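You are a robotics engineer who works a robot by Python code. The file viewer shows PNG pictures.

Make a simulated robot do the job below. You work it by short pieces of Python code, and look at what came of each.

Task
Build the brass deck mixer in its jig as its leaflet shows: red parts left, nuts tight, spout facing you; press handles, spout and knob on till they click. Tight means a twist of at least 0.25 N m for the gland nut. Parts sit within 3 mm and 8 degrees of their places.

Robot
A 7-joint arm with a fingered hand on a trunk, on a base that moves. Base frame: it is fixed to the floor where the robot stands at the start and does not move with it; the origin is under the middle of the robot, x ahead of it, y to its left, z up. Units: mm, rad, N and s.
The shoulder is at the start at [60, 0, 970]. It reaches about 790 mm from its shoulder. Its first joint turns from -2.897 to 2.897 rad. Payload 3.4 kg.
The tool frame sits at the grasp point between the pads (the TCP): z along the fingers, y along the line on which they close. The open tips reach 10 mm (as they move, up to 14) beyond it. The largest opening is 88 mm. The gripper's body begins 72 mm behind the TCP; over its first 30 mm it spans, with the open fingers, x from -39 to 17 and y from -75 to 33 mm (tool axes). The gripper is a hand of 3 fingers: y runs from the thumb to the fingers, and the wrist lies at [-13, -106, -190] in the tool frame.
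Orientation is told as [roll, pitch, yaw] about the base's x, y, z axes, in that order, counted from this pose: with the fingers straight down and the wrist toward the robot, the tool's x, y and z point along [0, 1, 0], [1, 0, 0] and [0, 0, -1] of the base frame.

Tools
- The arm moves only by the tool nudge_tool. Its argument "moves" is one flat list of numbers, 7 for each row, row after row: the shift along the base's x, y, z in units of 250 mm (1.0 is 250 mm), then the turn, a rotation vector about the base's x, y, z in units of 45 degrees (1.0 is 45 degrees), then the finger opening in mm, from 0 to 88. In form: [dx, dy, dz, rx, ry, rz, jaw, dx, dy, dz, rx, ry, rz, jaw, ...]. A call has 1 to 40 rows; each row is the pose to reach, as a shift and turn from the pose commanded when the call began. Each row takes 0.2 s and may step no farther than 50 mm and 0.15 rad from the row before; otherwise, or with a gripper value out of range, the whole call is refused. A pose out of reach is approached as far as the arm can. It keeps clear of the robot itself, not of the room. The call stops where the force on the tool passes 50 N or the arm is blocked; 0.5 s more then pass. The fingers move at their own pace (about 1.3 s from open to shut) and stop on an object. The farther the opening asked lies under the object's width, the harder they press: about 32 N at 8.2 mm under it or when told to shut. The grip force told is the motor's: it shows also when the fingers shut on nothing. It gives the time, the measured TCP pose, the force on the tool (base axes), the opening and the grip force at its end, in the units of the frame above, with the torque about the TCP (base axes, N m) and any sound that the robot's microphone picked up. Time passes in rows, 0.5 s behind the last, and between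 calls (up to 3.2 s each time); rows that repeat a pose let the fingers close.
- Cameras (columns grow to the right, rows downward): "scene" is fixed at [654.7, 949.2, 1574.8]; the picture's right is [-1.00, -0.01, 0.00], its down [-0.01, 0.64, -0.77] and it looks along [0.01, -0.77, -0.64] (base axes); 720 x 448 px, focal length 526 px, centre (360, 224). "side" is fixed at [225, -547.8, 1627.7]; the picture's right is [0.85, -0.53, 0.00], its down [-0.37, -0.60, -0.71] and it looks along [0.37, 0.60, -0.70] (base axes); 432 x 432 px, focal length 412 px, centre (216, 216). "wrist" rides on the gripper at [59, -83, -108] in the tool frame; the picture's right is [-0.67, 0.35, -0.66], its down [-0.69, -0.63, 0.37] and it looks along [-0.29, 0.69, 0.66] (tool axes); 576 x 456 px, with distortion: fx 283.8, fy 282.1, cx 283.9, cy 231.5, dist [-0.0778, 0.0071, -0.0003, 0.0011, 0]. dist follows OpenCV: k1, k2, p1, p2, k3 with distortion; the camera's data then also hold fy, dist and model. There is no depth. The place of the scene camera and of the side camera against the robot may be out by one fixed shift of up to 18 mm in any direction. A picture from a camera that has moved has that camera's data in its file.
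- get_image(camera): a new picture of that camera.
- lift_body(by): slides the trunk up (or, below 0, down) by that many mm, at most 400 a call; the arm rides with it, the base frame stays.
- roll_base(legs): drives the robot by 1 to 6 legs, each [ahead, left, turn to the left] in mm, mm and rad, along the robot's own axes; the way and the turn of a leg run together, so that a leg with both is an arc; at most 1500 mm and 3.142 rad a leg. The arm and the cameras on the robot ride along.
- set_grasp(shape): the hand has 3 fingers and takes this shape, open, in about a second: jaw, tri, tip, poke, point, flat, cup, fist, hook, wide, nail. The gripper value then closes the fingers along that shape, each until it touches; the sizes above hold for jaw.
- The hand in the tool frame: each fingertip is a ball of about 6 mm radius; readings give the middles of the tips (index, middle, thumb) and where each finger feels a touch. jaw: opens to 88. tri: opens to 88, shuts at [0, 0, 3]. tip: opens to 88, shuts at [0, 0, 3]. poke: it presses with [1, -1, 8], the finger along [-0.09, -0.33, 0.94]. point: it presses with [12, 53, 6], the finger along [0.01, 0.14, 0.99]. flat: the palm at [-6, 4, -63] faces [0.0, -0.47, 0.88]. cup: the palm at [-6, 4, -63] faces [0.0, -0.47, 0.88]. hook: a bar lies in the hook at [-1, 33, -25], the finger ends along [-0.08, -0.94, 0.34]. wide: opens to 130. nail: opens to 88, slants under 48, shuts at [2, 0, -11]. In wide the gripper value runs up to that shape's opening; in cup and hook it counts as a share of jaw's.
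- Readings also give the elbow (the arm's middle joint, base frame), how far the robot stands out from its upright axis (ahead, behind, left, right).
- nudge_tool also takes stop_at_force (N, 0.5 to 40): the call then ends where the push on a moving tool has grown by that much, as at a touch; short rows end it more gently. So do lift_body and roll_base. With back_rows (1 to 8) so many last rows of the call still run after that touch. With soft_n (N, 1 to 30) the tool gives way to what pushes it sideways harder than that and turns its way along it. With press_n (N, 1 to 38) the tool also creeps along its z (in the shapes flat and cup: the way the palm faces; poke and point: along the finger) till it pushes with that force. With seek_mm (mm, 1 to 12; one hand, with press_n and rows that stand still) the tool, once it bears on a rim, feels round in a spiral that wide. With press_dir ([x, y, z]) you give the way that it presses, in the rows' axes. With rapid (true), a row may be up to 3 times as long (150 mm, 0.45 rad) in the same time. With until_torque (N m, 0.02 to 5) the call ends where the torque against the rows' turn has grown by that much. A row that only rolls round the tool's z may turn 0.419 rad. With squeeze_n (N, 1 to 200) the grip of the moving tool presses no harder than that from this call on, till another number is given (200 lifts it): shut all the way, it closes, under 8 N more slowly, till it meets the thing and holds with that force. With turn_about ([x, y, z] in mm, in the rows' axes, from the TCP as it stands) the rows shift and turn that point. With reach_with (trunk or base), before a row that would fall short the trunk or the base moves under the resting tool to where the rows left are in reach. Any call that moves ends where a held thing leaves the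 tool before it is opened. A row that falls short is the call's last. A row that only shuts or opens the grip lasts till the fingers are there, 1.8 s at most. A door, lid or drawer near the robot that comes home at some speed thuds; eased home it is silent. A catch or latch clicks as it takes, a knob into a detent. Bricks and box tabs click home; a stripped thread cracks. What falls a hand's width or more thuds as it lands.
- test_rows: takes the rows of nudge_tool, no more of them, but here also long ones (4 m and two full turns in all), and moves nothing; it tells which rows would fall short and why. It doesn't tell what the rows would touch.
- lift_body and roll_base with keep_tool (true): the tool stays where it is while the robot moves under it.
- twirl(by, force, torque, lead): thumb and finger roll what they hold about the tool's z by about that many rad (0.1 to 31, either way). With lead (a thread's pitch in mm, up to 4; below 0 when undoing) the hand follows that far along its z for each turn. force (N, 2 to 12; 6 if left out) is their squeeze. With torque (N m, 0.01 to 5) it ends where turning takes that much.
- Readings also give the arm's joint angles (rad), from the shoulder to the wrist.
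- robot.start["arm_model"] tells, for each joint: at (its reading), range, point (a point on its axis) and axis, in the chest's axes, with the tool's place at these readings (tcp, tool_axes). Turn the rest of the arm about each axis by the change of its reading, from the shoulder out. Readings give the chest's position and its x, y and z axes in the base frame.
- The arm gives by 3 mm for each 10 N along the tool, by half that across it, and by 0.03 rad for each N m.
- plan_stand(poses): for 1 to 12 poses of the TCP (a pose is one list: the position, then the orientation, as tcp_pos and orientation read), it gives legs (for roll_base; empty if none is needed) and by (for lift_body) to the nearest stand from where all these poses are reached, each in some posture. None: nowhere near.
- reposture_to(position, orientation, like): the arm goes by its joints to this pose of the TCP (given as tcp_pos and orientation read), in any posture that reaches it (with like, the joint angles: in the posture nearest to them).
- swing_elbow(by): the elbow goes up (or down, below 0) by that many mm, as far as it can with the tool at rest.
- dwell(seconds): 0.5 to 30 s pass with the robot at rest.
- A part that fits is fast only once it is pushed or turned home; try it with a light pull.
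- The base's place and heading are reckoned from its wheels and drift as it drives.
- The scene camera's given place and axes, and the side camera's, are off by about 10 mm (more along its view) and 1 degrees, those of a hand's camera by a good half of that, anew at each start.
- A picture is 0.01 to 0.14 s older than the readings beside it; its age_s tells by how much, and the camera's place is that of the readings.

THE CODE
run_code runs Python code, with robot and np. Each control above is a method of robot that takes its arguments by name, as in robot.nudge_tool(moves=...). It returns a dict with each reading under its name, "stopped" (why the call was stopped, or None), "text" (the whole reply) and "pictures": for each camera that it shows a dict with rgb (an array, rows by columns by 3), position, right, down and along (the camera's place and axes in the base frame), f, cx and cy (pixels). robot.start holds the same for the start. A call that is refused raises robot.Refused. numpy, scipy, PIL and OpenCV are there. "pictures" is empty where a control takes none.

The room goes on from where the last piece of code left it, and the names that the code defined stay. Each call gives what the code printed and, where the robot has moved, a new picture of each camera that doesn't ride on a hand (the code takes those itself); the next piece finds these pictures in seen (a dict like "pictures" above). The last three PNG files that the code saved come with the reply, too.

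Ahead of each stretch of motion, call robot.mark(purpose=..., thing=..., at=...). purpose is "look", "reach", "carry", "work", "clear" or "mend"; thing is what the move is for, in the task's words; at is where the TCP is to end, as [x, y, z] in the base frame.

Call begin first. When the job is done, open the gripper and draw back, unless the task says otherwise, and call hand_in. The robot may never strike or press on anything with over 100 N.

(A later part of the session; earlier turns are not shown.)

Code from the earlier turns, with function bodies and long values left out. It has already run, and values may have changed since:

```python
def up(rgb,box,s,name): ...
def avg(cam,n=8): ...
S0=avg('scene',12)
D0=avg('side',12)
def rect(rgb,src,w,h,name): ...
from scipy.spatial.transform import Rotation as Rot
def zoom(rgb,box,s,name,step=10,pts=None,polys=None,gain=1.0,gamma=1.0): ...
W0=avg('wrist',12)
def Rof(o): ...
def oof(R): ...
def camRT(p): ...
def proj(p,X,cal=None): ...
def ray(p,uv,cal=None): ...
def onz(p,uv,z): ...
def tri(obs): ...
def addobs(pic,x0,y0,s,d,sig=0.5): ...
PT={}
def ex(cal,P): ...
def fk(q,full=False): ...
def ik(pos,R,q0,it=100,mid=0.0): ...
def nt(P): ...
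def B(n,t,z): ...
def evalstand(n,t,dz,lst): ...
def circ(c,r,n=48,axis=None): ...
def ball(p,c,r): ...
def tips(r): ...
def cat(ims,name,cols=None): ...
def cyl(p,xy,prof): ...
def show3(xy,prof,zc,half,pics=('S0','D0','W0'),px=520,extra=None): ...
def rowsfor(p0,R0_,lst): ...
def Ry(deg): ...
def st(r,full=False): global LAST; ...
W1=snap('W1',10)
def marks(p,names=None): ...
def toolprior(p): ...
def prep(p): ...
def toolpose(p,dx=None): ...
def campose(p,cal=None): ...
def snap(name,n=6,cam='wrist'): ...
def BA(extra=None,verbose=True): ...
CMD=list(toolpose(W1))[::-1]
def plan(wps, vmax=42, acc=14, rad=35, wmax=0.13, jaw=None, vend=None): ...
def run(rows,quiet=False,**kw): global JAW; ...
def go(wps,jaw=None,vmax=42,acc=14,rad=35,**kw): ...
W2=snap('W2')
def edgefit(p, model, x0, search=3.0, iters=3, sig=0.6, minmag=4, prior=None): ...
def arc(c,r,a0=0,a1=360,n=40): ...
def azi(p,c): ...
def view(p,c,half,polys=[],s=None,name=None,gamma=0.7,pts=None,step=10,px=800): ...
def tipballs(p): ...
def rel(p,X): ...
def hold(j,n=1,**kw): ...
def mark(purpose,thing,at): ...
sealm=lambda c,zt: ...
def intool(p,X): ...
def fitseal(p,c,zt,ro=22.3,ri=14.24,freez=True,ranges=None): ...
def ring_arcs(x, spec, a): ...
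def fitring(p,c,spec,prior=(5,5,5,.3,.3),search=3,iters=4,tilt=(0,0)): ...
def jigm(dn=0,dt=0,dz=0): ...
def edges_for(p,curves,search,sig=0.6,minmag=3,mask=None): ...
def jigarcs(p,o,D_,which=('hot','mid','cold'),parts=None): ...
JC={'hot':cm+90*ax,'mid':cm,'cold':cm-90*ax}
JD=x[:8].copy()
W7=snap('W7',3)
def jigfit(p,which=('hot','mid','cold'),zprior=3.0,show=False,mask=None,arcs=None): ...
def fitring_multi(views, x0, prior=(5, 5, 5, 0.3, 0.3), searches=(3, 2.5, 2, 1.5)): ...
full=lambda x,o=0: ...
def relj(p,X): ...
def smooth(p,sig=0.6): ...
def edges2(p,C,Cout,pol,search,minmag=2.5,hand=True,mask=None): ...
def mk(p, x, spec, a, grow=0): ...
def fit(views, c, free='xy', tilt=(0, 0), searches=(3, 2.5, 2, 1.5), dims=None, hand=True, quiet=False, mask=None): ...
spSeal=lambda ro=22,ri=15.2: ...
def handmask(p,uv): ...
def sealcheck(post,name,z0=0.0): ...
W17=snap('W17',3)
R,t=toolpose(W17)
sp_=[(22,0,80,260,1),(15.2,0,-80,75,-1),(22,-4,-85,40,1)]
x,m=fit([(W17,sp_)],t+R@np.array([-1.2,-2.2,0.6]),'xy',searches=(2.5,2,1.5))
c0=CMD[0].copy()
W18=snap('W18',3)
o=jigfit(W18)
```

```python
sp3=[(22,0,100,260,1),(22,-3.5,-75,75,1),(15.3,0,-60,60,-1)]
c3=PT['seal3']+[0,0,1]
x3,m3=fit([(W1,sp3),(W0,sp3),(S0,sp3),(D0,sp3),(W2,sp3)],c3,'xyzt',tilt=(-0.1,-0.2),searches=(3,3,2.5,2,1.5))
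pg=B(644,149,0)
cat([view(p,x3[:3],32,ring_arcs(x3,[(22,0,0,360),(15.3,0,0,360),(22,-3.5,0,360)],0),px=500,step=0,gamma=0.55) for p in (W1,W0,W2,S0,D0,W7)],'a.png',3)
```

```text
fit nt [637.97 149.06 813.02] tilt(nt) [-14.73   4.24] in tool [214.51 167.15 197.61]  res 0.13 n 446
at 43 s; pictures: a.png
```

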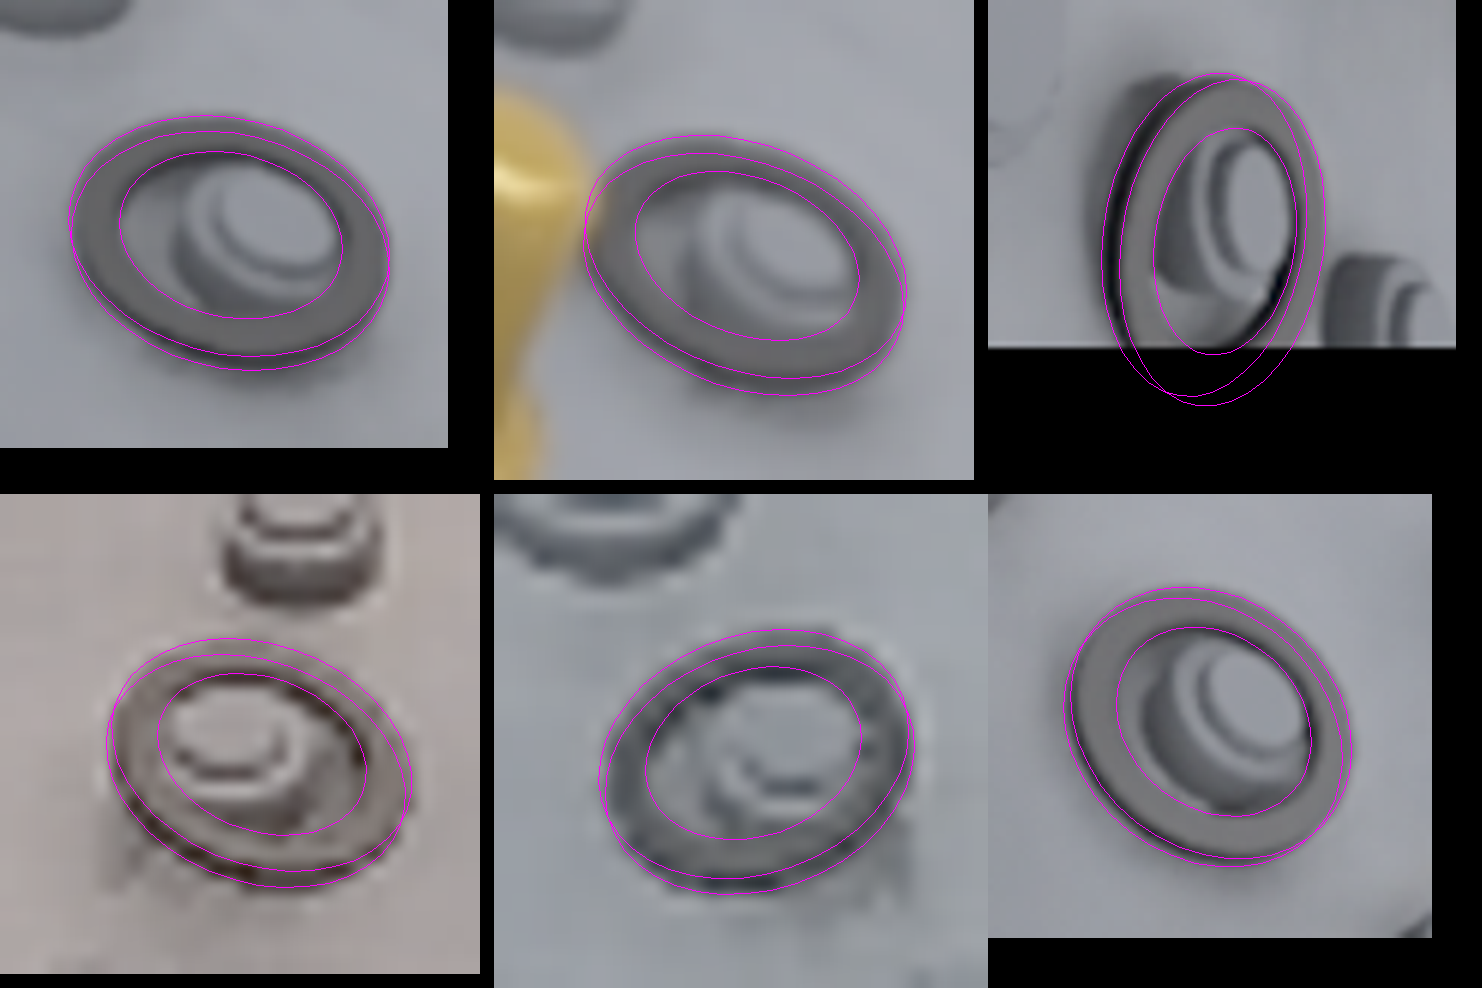

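```python
n3=Rot.from_rotvec([x3[3],x3[4],0]).apply([0,0,1.]); tv3=np.array([x3[3],x3[4],0])
def Rt(deg,tv): return Rot.from_rotvec(tv).as_matrix()@Ry(deg)
def test(lst,j=60):
    r=robot.test_rows(moves=rowsfor(CMD[0],CMD[1],[(P,R,j) for P,R in lst])); print(r['text'].split('\nfingertips')[0])
cc=JC['cold']
for yw in (-98,):
    R3=Rt(yw,tv3*0.92)
    test([(CMD[0]+[0,0,50],Ry(0)),(B(600,170,910),Ry(yw*0.5)),(x3[:3]+n3*50,R3),(x3[:3]+n3*2,R3),(x3[:3]+n3*30,R3),(B(610,80,905),Ry(yw)),(cc+[0,0,900],Ry(yw)),(cc+[0,0,857],Ry(yw))])
    test([(CMD[0]+[0,0,50],Ry(0)),(B(600,170,910),Ry(yw*0.5)),(x3[:3]+n3*50,R3),(x3[:3]+n3*2,R3),(x3[:3]+n3*30,R3),(B(610,80,905),Ry(yw*0.5)),(cc+[0,0,900],Ry(0)),(cc+[0,0,857],Ry(0))])
```

```text
every row is in reach
every row is in reach
at 43 s; pictures: scene, side
```

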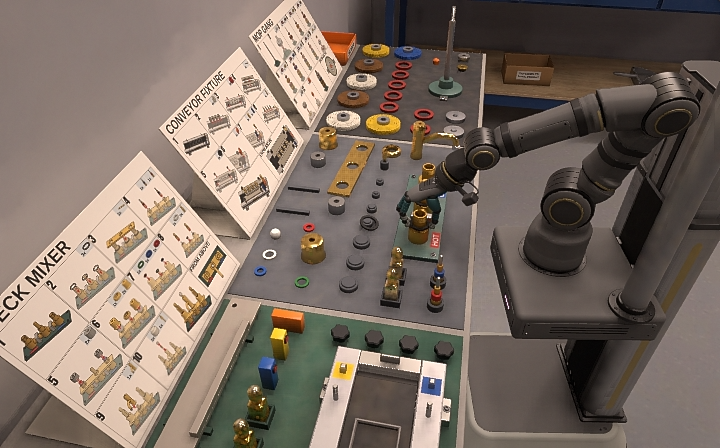

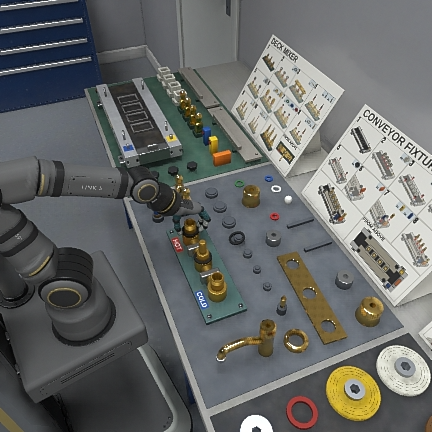

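```python
for nm,a,b in (('peg3',(733,636),(590,432)),('peg4',(761,548),(646,518)),('big3',(699,745),(533,331)),('peg5',(786,470),(702,616))):
    P=tri([(S0,np.array(a)/6+[244.5,114.5]),(D0,np.array(b)/6+[139.5,164.5])]); print(nm,nt(P))
mark('clear','black seal',CMD[0]+B(25,-5,55))
r=hold(56,2)
r=go([(CMD[0]+[0,0,45],None,20),(B(560,178,920),Ry(15))],vmax=34,acc=12)
mark('reach','black seal (the tilted one)',x3[:3])
r=st(robot.set_grasp(shape='tip')); JAW=88
W19=snap('W19',3); zoom(W19['rgb'],(0,0,576,456),2,'a.png',step=0,gamma=0.7,polys=[proj(W19,b) for b in tipballs(W19)])
S=snap('S3',3,'scene'); view(S,CMD[0]-[0,0,0],110,[],px=900,name='b.png')
```

```text
peg3 [642.83 148.02 814.73]
peg4 [643.    93.52 815.55]
big3 [643.43 212.87 816.35]
peg5 [642.62  38.98 813.61]
t=44.5 pos=[549.1  87.3 857. ] nt=[525.2 182.4] ori=[-0.1  0.1 -0.1] F=[-0.1, -0.2, -0.1] T=[0.04, 0.04, -0.01] gap=57.9 ff=0.1 tips [[4.2, 33.5, 3.5], [-8.9, 34.0, 4.5], [0.0, -34.6, 3.4]] | mean force: [0.08, 0.08, 0.03] ; joints allow a turn about the tool's z of: [0.0, -3.142] | stopped: None
   cmd nt [526.59 182.77 857.9 ] err [-1.42 -0.08 -0.9 ] rows 2 q [0.408, -0.508, 0.464, 2.492, 0.141, 0.482, 0.154] chest z 909.3
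t=46.5 pos=[581.1  76.  919.1] nt=[558.7 176.9] ori=[-0.2 -0.1 14.9] F=[0.1, 0.2, 0.4] T=[0.0, 0.0, -0.01] gap=58.0 ff=0.0 tips [[4.2, 33.5, 3.5], [-8.9, 34.0, 4.5], [0.0, -34.6, 3.4]] | joints allow a turn about the tool's z of: [2.793, -2.793] | stopped: None
   cmd nt [560. 178. 920.] err [-1.47 -0.81 -0.9 ] rows 6 q [0.227, -0.393, 0.159, 2.239, 0.236, 0.658, -0.284] chest z 909.3
t=47.4 pos=[581.   76.1 919. ] nt=[558.6 177. ] ori=[-0.2 -0.1 14.9] F=[-0.2, 0.3, -0.2] T=[0.02, 0.01, -0.01] gap=75.5 ff=0.0 tips [[0.4, 49.7, 1.9], [-5.9, -3.1, -37.8], [-0.3, -50.1, 0.7]] |  | stopped: None
at 49 s; pictures: scene, side, a.png, b.png
```

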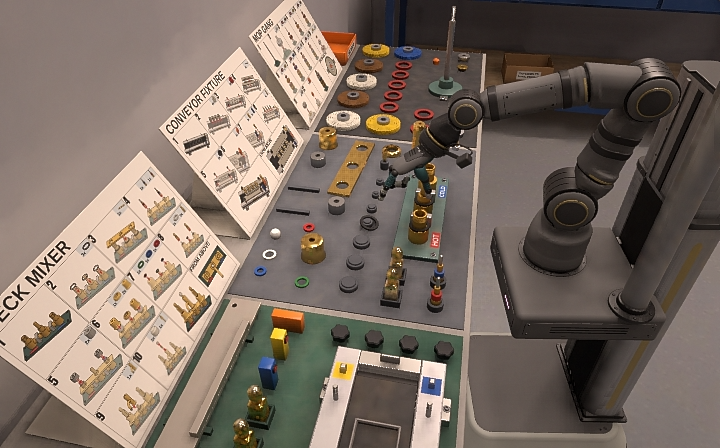

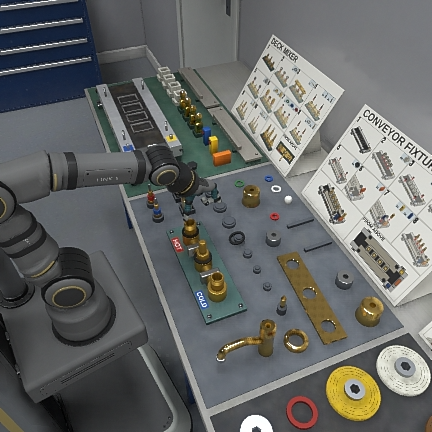

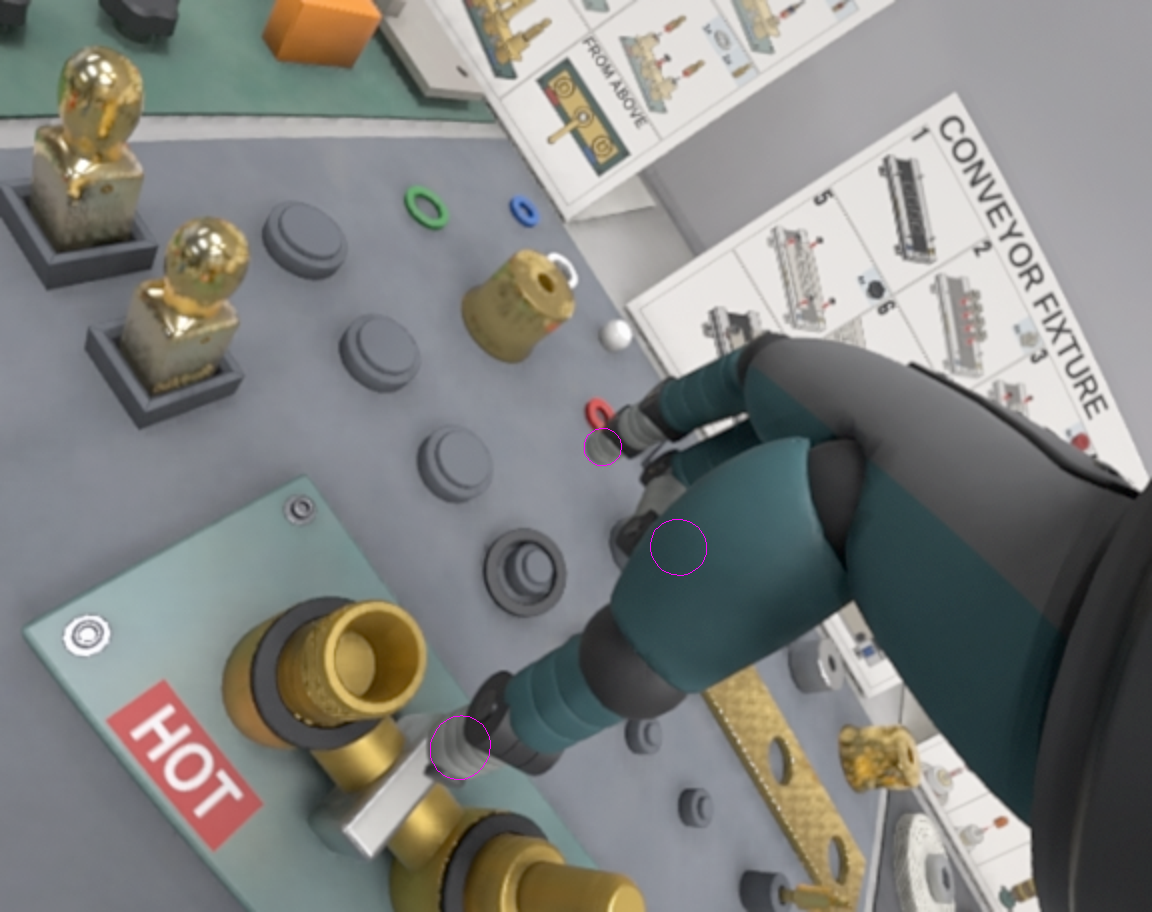

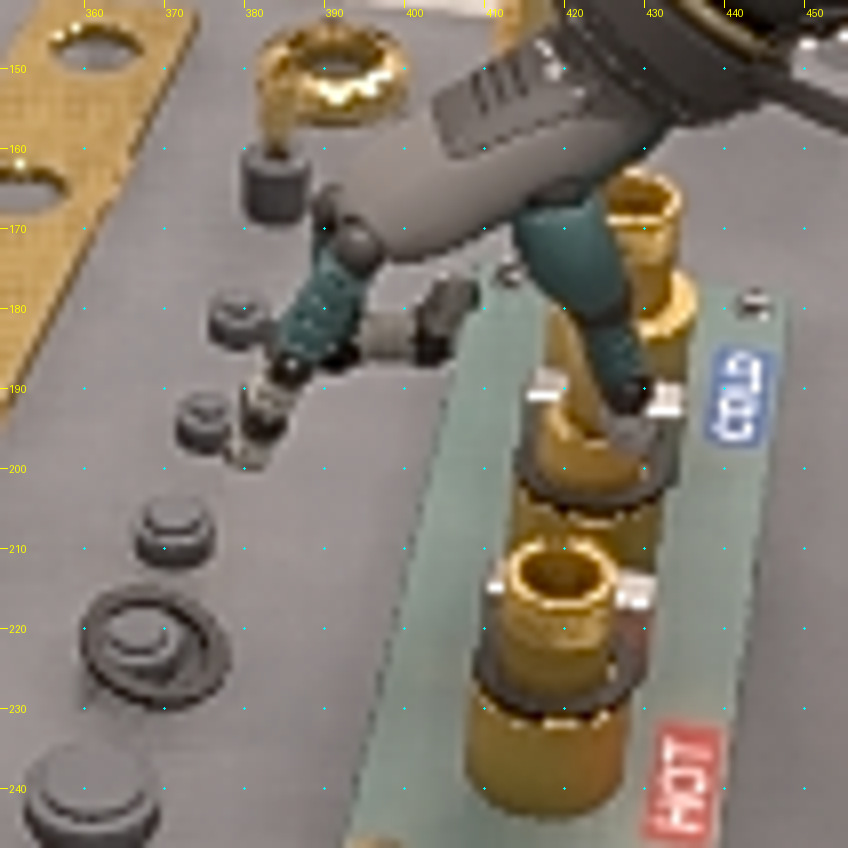

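```python
c3m=x3[:3]-1.75*n3
tgt=c3m+[0,0,30]
r=go([(tgt+B(-8,3,55),Ry(70),40),(tgt,Ry(74))],jaw=52,vmax=34,acc=12)
W20=snap('W20')
xx,mm=fit([(W20,sp3)],x3[:3],'xy',tilt=x3[3:5],searches=(5,4,3,2,1.5))
xx2,mm2=fit([(W20,sp3)],xx[:3],'xyz',tilt=x3[3:5],searches=(2,1.5))
print('before',nt(x3[:3]),'est',nt(toolpose(W20)[1]))
zoom(W20['rgb'],(0,0,576,456),3,'a.png',step=20,gamma=0.7,pts=marks(W20),polys=[proj(W20,b) for b in tipballs(W20)+mm[0]])
```

```text
t=53.4 pos=[652.3  34.3 841.1] nt=[636.1 148.4] ori=[-0.1  0.  73.8] F=[0.2, 0.1, 0.6] T=[0.0, 0.01, 0.01] gap=51.4 ff=0.0 tips [[-0.1, 32.2, 4.5], [-6.6, -3.0, -39.6], [-0.2, -33.2, 1.9]] | joints allow a turn about the tool's z of: [0.873, -1.92] | stopped: None
   cmd nt [638.42 148.93 841.33] err [-2.36 -0.1  -0.23] rows 12 q [0.124, 0.318, -0.236, 1.751, 0.801, 1.145, -1.824] chest z 909.3
fit nt [637.36 148.46 813.02]  in tool [-1.59  0.1  28.37]  res 0.13 n 77
fit nt [637.65 148.78 812.4 ]  in tool [-1.78  0.49 28.99]  res 0.11 n 78
before [637.97 149.06 813.02] est [635.78 148.79 841.38]
at 53 s; pictures: scene, side, a.png
```

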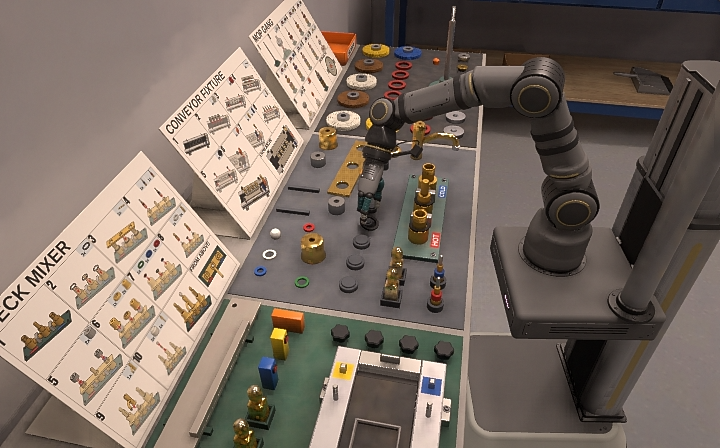

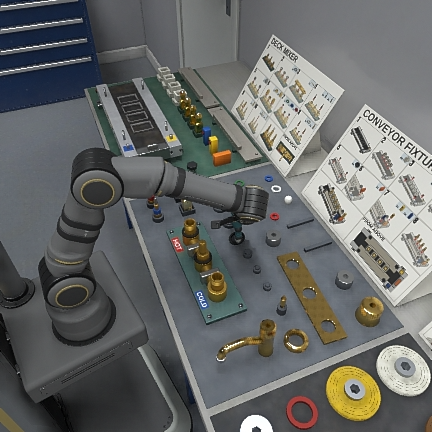

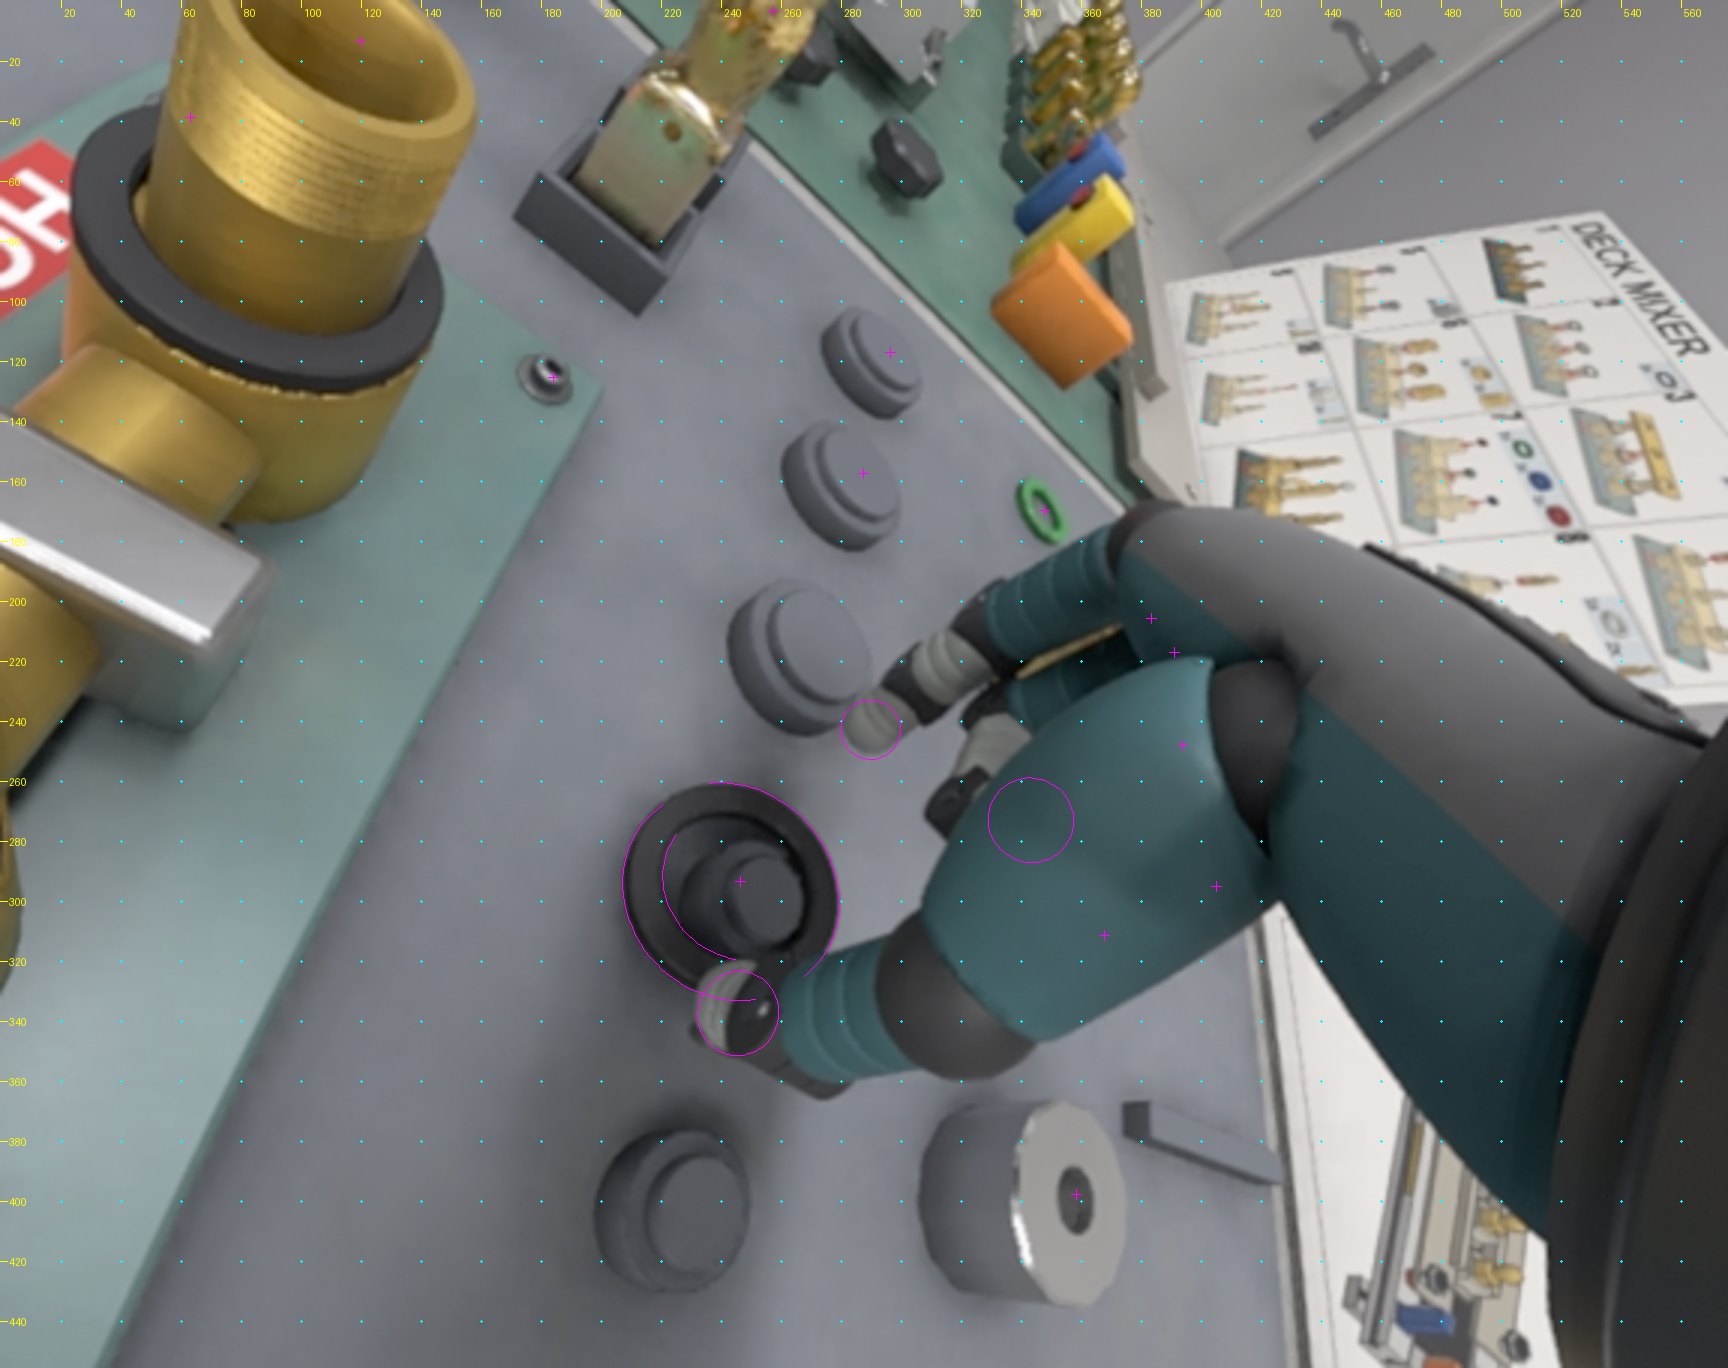

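```python
g=CMD[0]+B(2.3,0.2,-26.4)
r=go([(g+[0,0,12],None,8),(g,)],vmax=18,acc=8,stop_at_force=5)
W21=snap('W21')
xx,mm=fit([(W21,sp3)],x3[:3],'xy',tilt=x3[3:5],searches=(4,3,2,1.5))
xx2,mm2=fit([(W21,sp3)],xx[:3],'xyz',tilt=x3[3:5],searches=(2,1.5))
S=snap('S3',3,'scene');D=snap('D3',3,'side')
cat([view(W21,x3[:3],42,mm2[0]+tipballs(W21),px=700,gamma=0.5),view(D,x3[:3]+B(-50,-30,50),110,[],px=700)],'a.png')
zoom(W20['rgb'],(45,10,170,110),10,'b.png',step=0,polys=[proj(W20,circ(JC['hot']+[0,0,z],14.7)) for z in (871,881)])
```

```text
t=55.0 pos=[656.4  32.5 814.8] nt=[640.5 147.4] ori=[-0.1  0.1 73.8] F=[-0.5, -0.6, -0.5] T=[-0.01, -0.01, -0.03] gap=51.4 ff=0.0 tips [[-0.1, 32.2, 4.5], [-6.6, -3.0, -39.6], [-0.2, -33.2, 1.9]] | joints allow a turn about the tool's z of: [0.873, -2.094] | stopped: None
   cmd nt [640.72 149.13 814.93] err [-0.56 -1.7  -0.13] rows 3 q [0.134, 0.367, -0.222, 1.772, 0.834, 1.094, -1.878] chest z 909.3
fit nt [638.15 147.41 813.02]  in tool [ 1.13 -1.56  1.64]  res 0.13 n 65
fit nt [638.5  147.86 812.33]  in tool [ 0.92 -1.03  2.33]  res 0.12 n 67
at 55 s; pictures: scene, side, a.png, b.png
```

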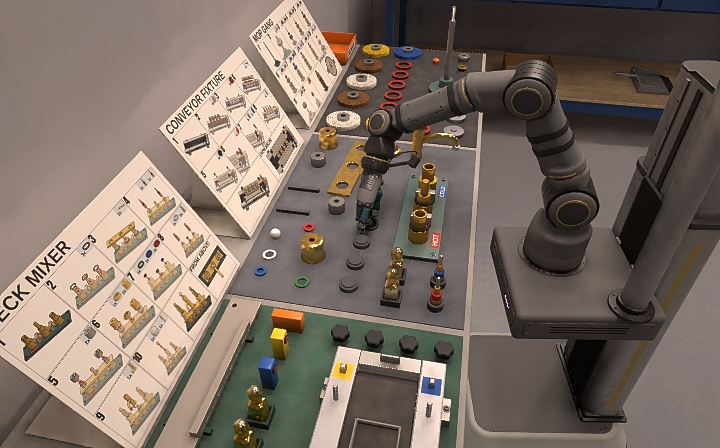

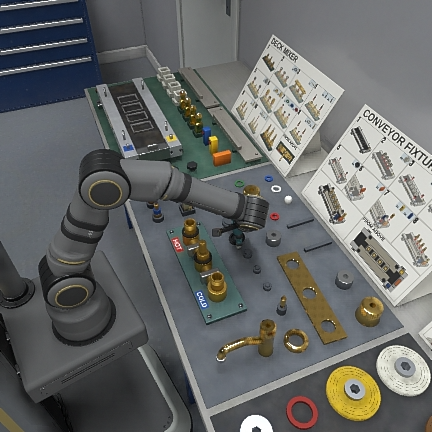

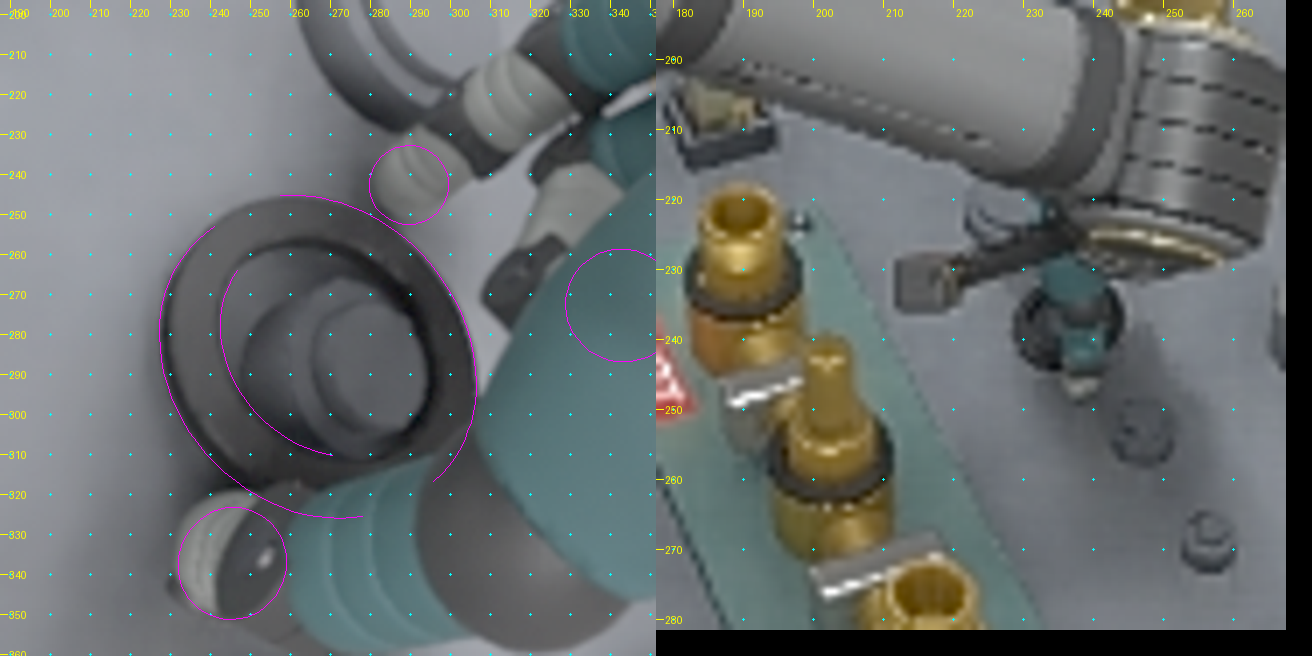

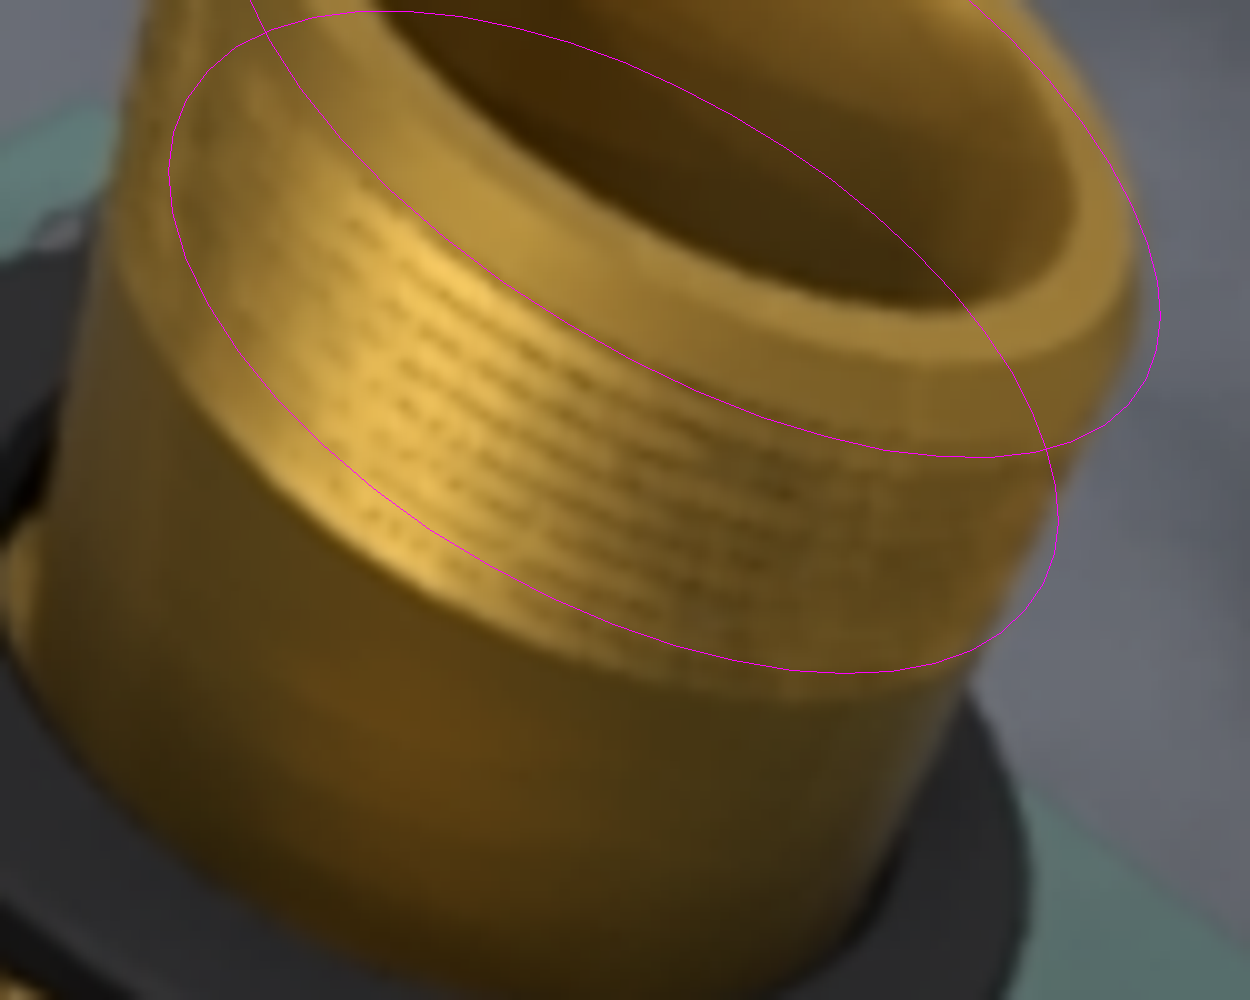

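```python
r=hold(0,2,squeeze_n=5)
W22=snap('W22')
xx2,mm2=fit([(W22,sp3)],xx2[:3],'xyzt',tilt=x3[3:5],searches=(3,2,1.5))
view(W22,x3[:3],42,mm2[0]+tipballs(W22),px=700,gamma=0.5,name='a.png')
```

```text
t=56.7 pos=[655.8  33.7 814.8] nt=[639.7 148.4] ori=[-0.1  0.  73.8] F=[-0.1, -1.3, 2.7] T=[0.06, -0.03, 0.0] gap=36.5 ff=5.2 tips [[0.4, 22.3, 3.4], [-6.8, -3.7, -46.9], [0.4, -22.2, 1.9]] | mean force: [-0.18, -0.12, 0.65] ; touch: [[-0.7, 22.3, 7.7], -, [-0.8, -18.6, -0.1]] ; joints allow a turn about the tool's z of: [0.873, -2.094] | stopped: None
   cmd nt [640.72 149.13 814.93] err [-1.16 -0.5  -0.13] rows 2 q [0.134, 0.367, -0.222, 1.772, 0.834, 1.094, -1.878] chest z 909.4
fit nt [638.48 151.36 808.86] tilt(nt) [-23.73   6.14] in tool [2.2  2.21 6.02]  res 0.23 n 40
at 57 s; pictures: scene, side, a.png
```

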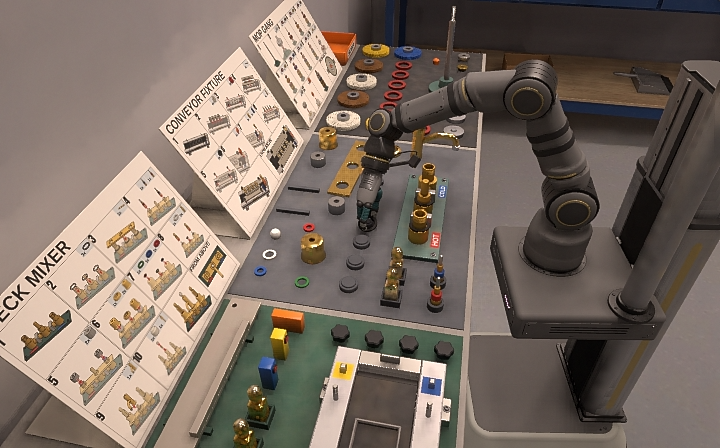

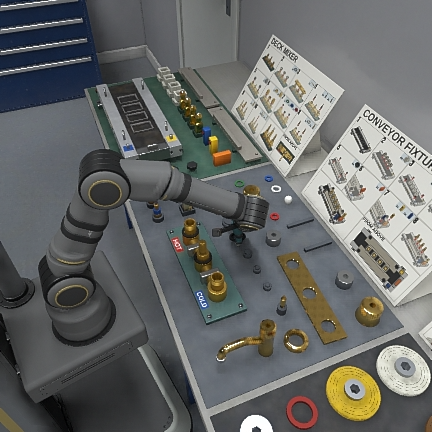

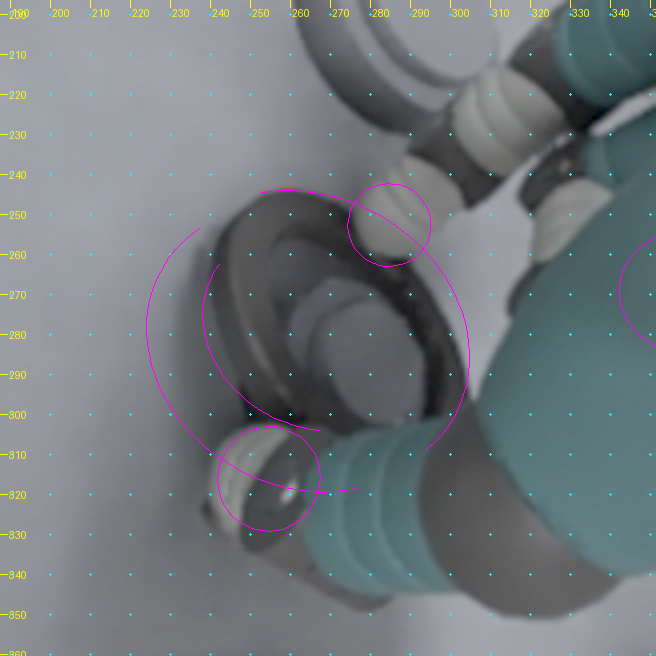

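```python
R,t=toolpose(W22)
spq=[(22,0,95,170,1),(22,-3.5,-80,20,1),(22,0,-80,10,-1),(22,0,215,265,1)]
best=[]
for tx in (-0.45,-0.3):
  for ty in (-0.1,0.15):
    xq,mq=fit([(W22,spq)],t+R@np.array([0,2,2.]),'xyzt',tilt=(tx,ty),searches=(5,4,3,2,1.5))
D=snap('D3',3,'side');S=snap('S3',3,'scene')
pegc=B(642.8,148,0)
cat([view(W22,x3[:3],35,mq[0]+[circ(pegc+[0,0,815.3],7.3),circ(pegc+[0,0,812],11)],px=800,gamma=0.4),view(D,x3[:3],40,full(xq),px=500,gamma=0.5,step=0),view(S,x3[:3],40,full(xq),px=500,gamma=0.5,step=0)],'a.png')
```

```text
fit nt [644.99 155.97 803.41] tilt(nt) [-14.15  24.1 ] in tool [-2.76  8.44 11.48]  res 0.22 n 32
fit nt [645.41 155.06 806.25] tilt(nt) [ 4.76 14.1 ] in tool [-3.42  7.69  8.64]  res 0.20 n 62
fit nt [636.38 144.28 819.85] tilt(nt) [ 0.42 11.26] in tool [ 2.23 -5.17 -4.98]  res 0.08 n 28
fit nt [640.54 149.19 816.09] tilt(nt) [ 2.57 17.11] in tool [-0.39  0.7  -1.21]  res 0.03 n 57
at 57 s; pictures: none, as the robot has not moved
```

View /workdir/runs/start0/a.png

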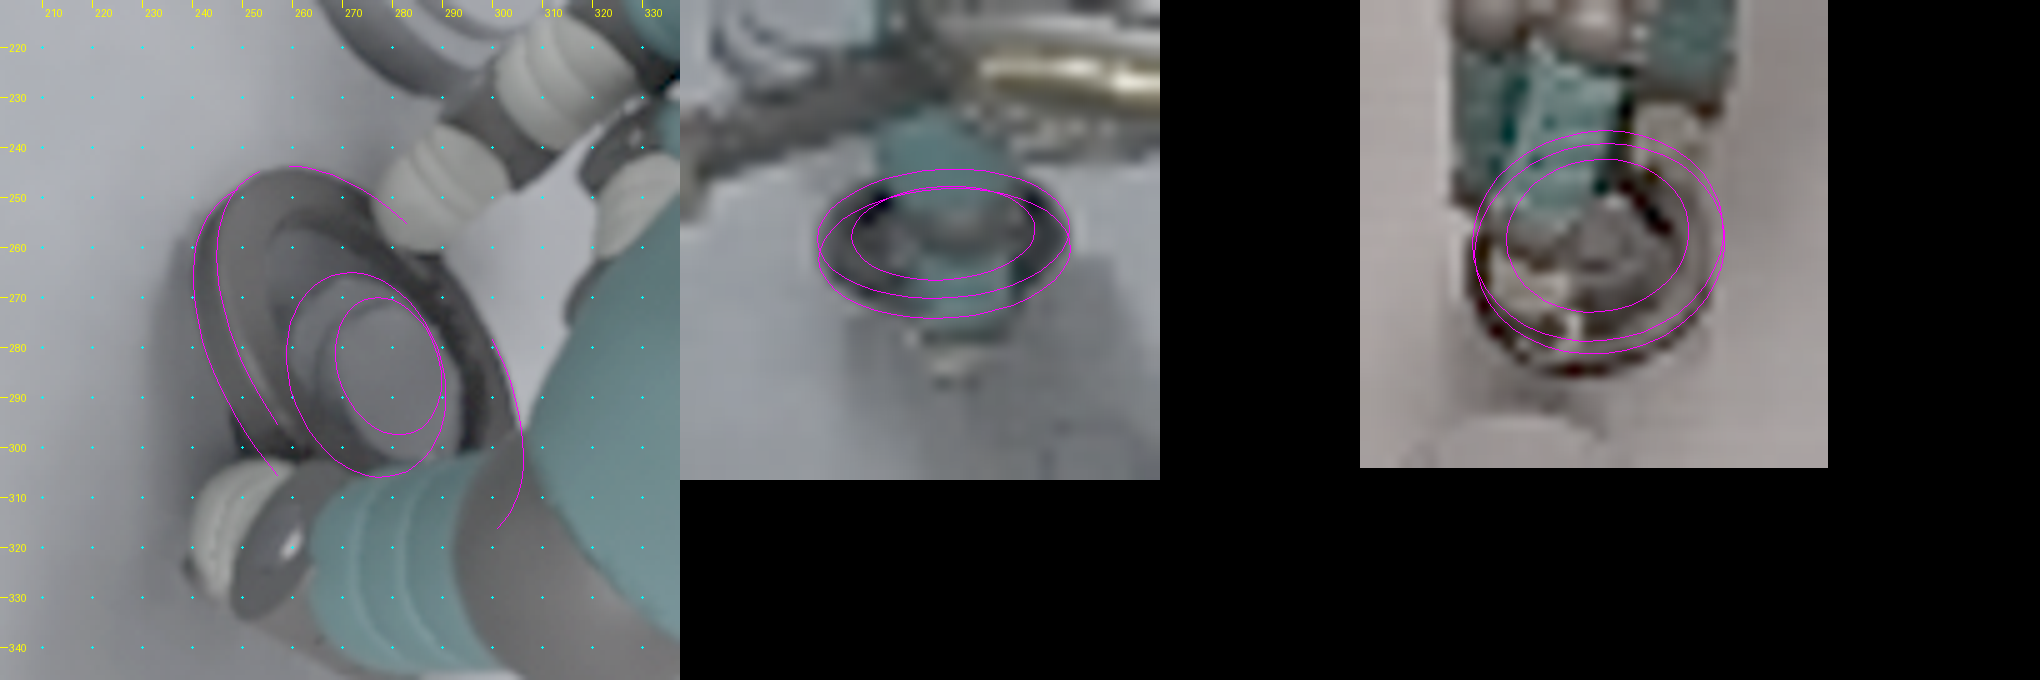

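```python
mark('mend','black seal (tipped in the pinch)',CMD[0]+[0,0,50])
r=hold(56,2)
W23=snap('W23')
view(W23,x3[:3],40,[],px=700,gamma=0.45,name='a.png')
```

```text
t=58.2 pos=[655.5  33.9 814.9] nt=[639.3 148.6] ori=[-0.1  0.1 73.8] F=[0.2, -0.8, -0.2] T=[-0.04, 0.02, 0.0] gap=55.9 ff=0.0 tips [[0.1, 34.0, 2.8], [-7.1, -3.3, -39.7], [-0.3, -34.9, 1.9]] | mean force: [0.04, -0.4, 1.15] ; joints allow a turn about the tool's z of: [0.873, -2.094] | stopped: None
   cmd nt [640.72 149.13 814.93] err [-1.46 -0.3  -0.03] rows 2 q [0.134, 0.367, -0.222, 1.772, 0.834, 1.094, -1.878] chest z 909.3
at 58 s; pictures: scene, side, a.png
```

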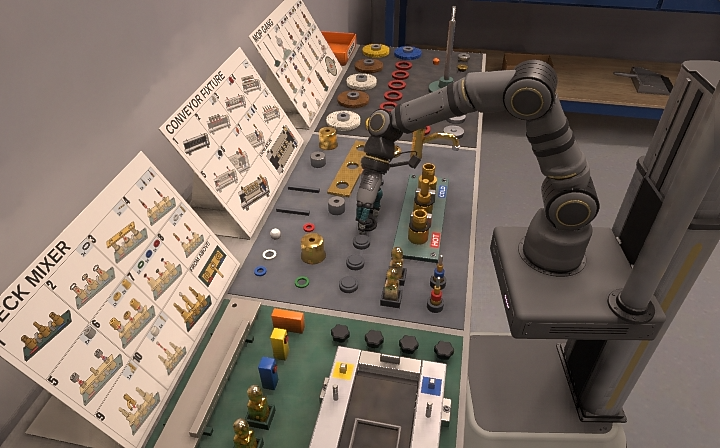

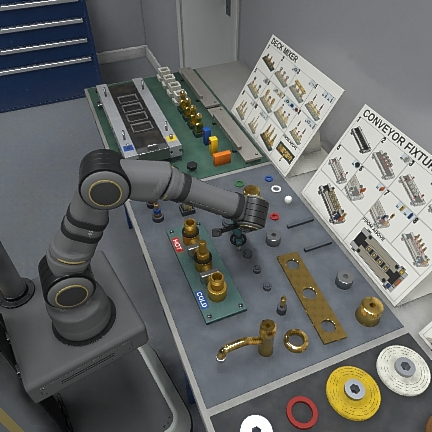

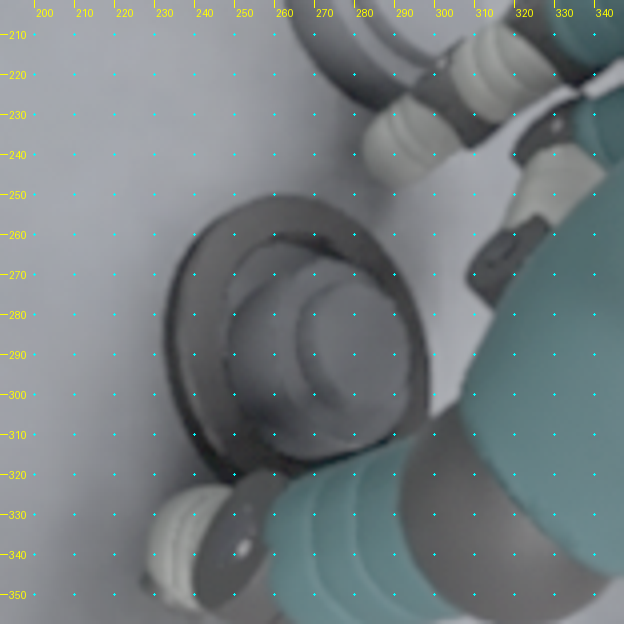

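```python
spq=[(22,0,100,200,1),(22,-3.5,-85,60,1),(22,0,-70,40,-1),(22,0,215,265,1)]
xq,mq=fit([(W23,spq)],B(641,148,807.5),'xy',searches=(5,4,3,2,1.5))
xq2,mq2=fit([(W23,spq)],xq[:3],'xyzt',searches=(3,2,1.5))
D=snap('D3',3,'side');S=snap('S3',3,'scene')
cat([view(W23,x3[:3],35,mq[0],px=600,gamma=0.4),view(D,x3[:3],40,full(xq),px=500,gamma=0.5,step=0),view(S,x3[:3],40,full(xq),px=500,gamma=0.5,step=0)],'a.png')
```

```text
fit nt [642.94 147.58 807.5 ]  in tool [-3.61 -0.57  7.18]  res 0.12 n 78
fit nt [643.25 147.89 806.93] tilt(nt) [ 0.26 -0.64] in tool [-3.82 -0.19  7.75]  res 0.11 n 80
at 58 s; pictures: a.png
```

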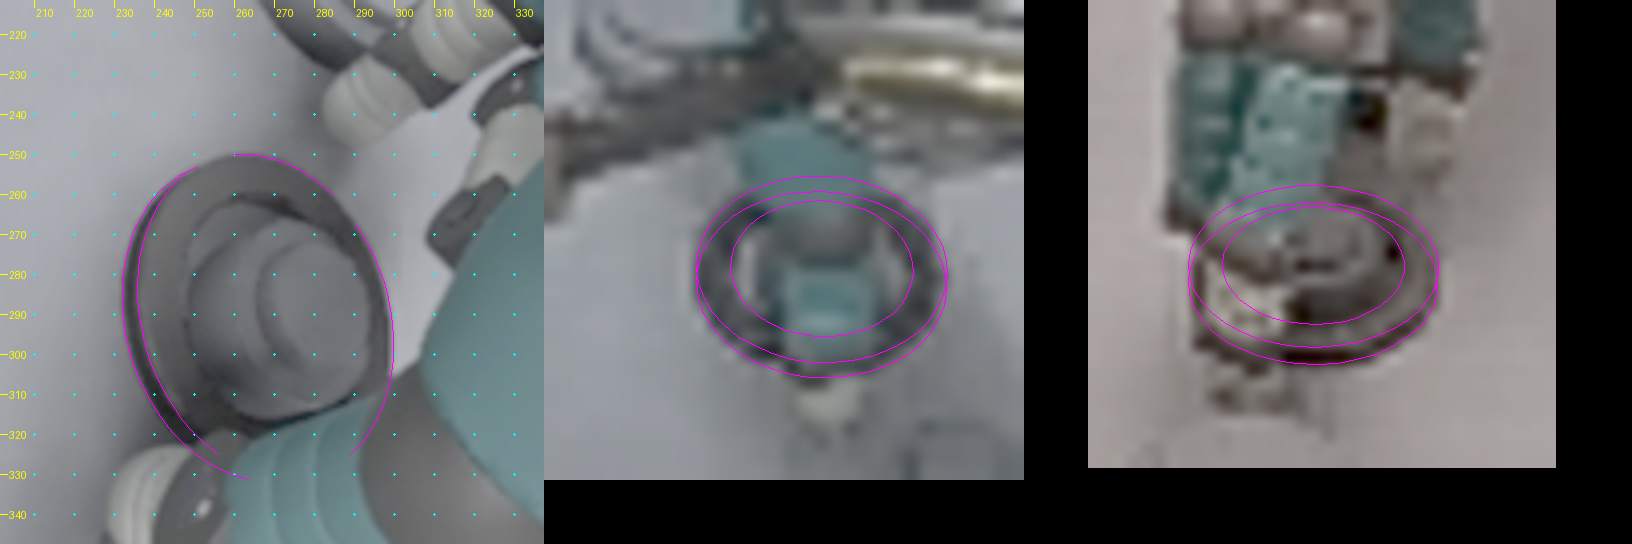

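```python
s3=B(643.1,147.7,807.2)
mark('mend','black seal (flat on the mat)',s3+[0,0,5])
r=go([(CMD[0]+[0,0,18],None,8),(B(643.5,148,845),Ry(0))],vmax=30,acc=12)
r=st(robot.set_grasp(shape='nail')); JAW=88
r=run([(CMD[0]+[0,0,-z],CMD[1],50) for z in (3,8,12,14,14,14)])
W24=snap('W24')
xq,mq=fit([(W24,spq)],s3,'xy',searches=(4,3,2,1.5))
S=snap('S3',3,'scene')
cat([view(W24,s3+[0,0,15],50,mq[0]+tipballs(W24),px=800,gamma=0.5),view(S,s3+[0,0,35],65,tipballs(W24),px=800,gamma=0.7)],'a.png')
```

```text
t=61.4 pos=[658.6  32.5 845.6] nt=[642.6 147.7] ori=[-0.2 -0.1 -0. ] F=[1.1, -0.1, -0.2] T=[0.0, -0.01, 0.01] gap=55.7 ff=0.0 tips [[0.1, 34.0, 2.8], [-7.1, -3.3, -39.7], [-0.3, -34.9, 1.9]] | joints allow a turn about the tool's z of: [0.0, 0.0] | stopped: None
   cmd nt [643.5 148.  845. ] err [-0.9 -0.1  0.6] rows 13 q [-0.159, 0.003, -0.232, 2.121, -0.176, 0.379, 0.246] chest z 909.3
t=62.3 pos=[658.5  32.4 845.6] nt=[642.6 147.6] ori=[-0.2 -0.1 -0. ] F=[0.3, -1.0, -0.6] T=[0.01, 0.01, 0.01] gap=75.4 ff=0.1 tips [[0.0, 48.7, 2.0], [-7.1, -3.3, -39.7], [-0.2, -49.5, 1.4]] |  | stopped: None
t=64.2 pos=[657.2  32.5 831.8] nt=[641.3 147.5] ori=[-0.2 -0.1 -0. ] F=[-0.5, 0.3, 0.0] T=[-0.05, -0.01, -0.02] gap=50.0 ff=0.0 tips [[0.5, 29.1, -9.8], [-7.1, -3.3, -39.7], [-0.5, -30.0, -9.3]] | mean force: [-0.12, -0.15, 0.19] ; joints allow a turn about the tool's z of: [0.0, 0.0] | stopped: None
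   cmd nt [643.5 148.  831. ] err [-2.3 -0.1  0.8] rows 6 q [-0.157, 0.026, -0.232, 2.145, -0.183, 0.332, 0.258] chest z 909.3
fit nt [643.21 148.14 807.2 ]  in tool [ 0.11  1.77 24.4 ]  res 0.12 n 92
at 64 s; pictures: scene, side, a.png
```

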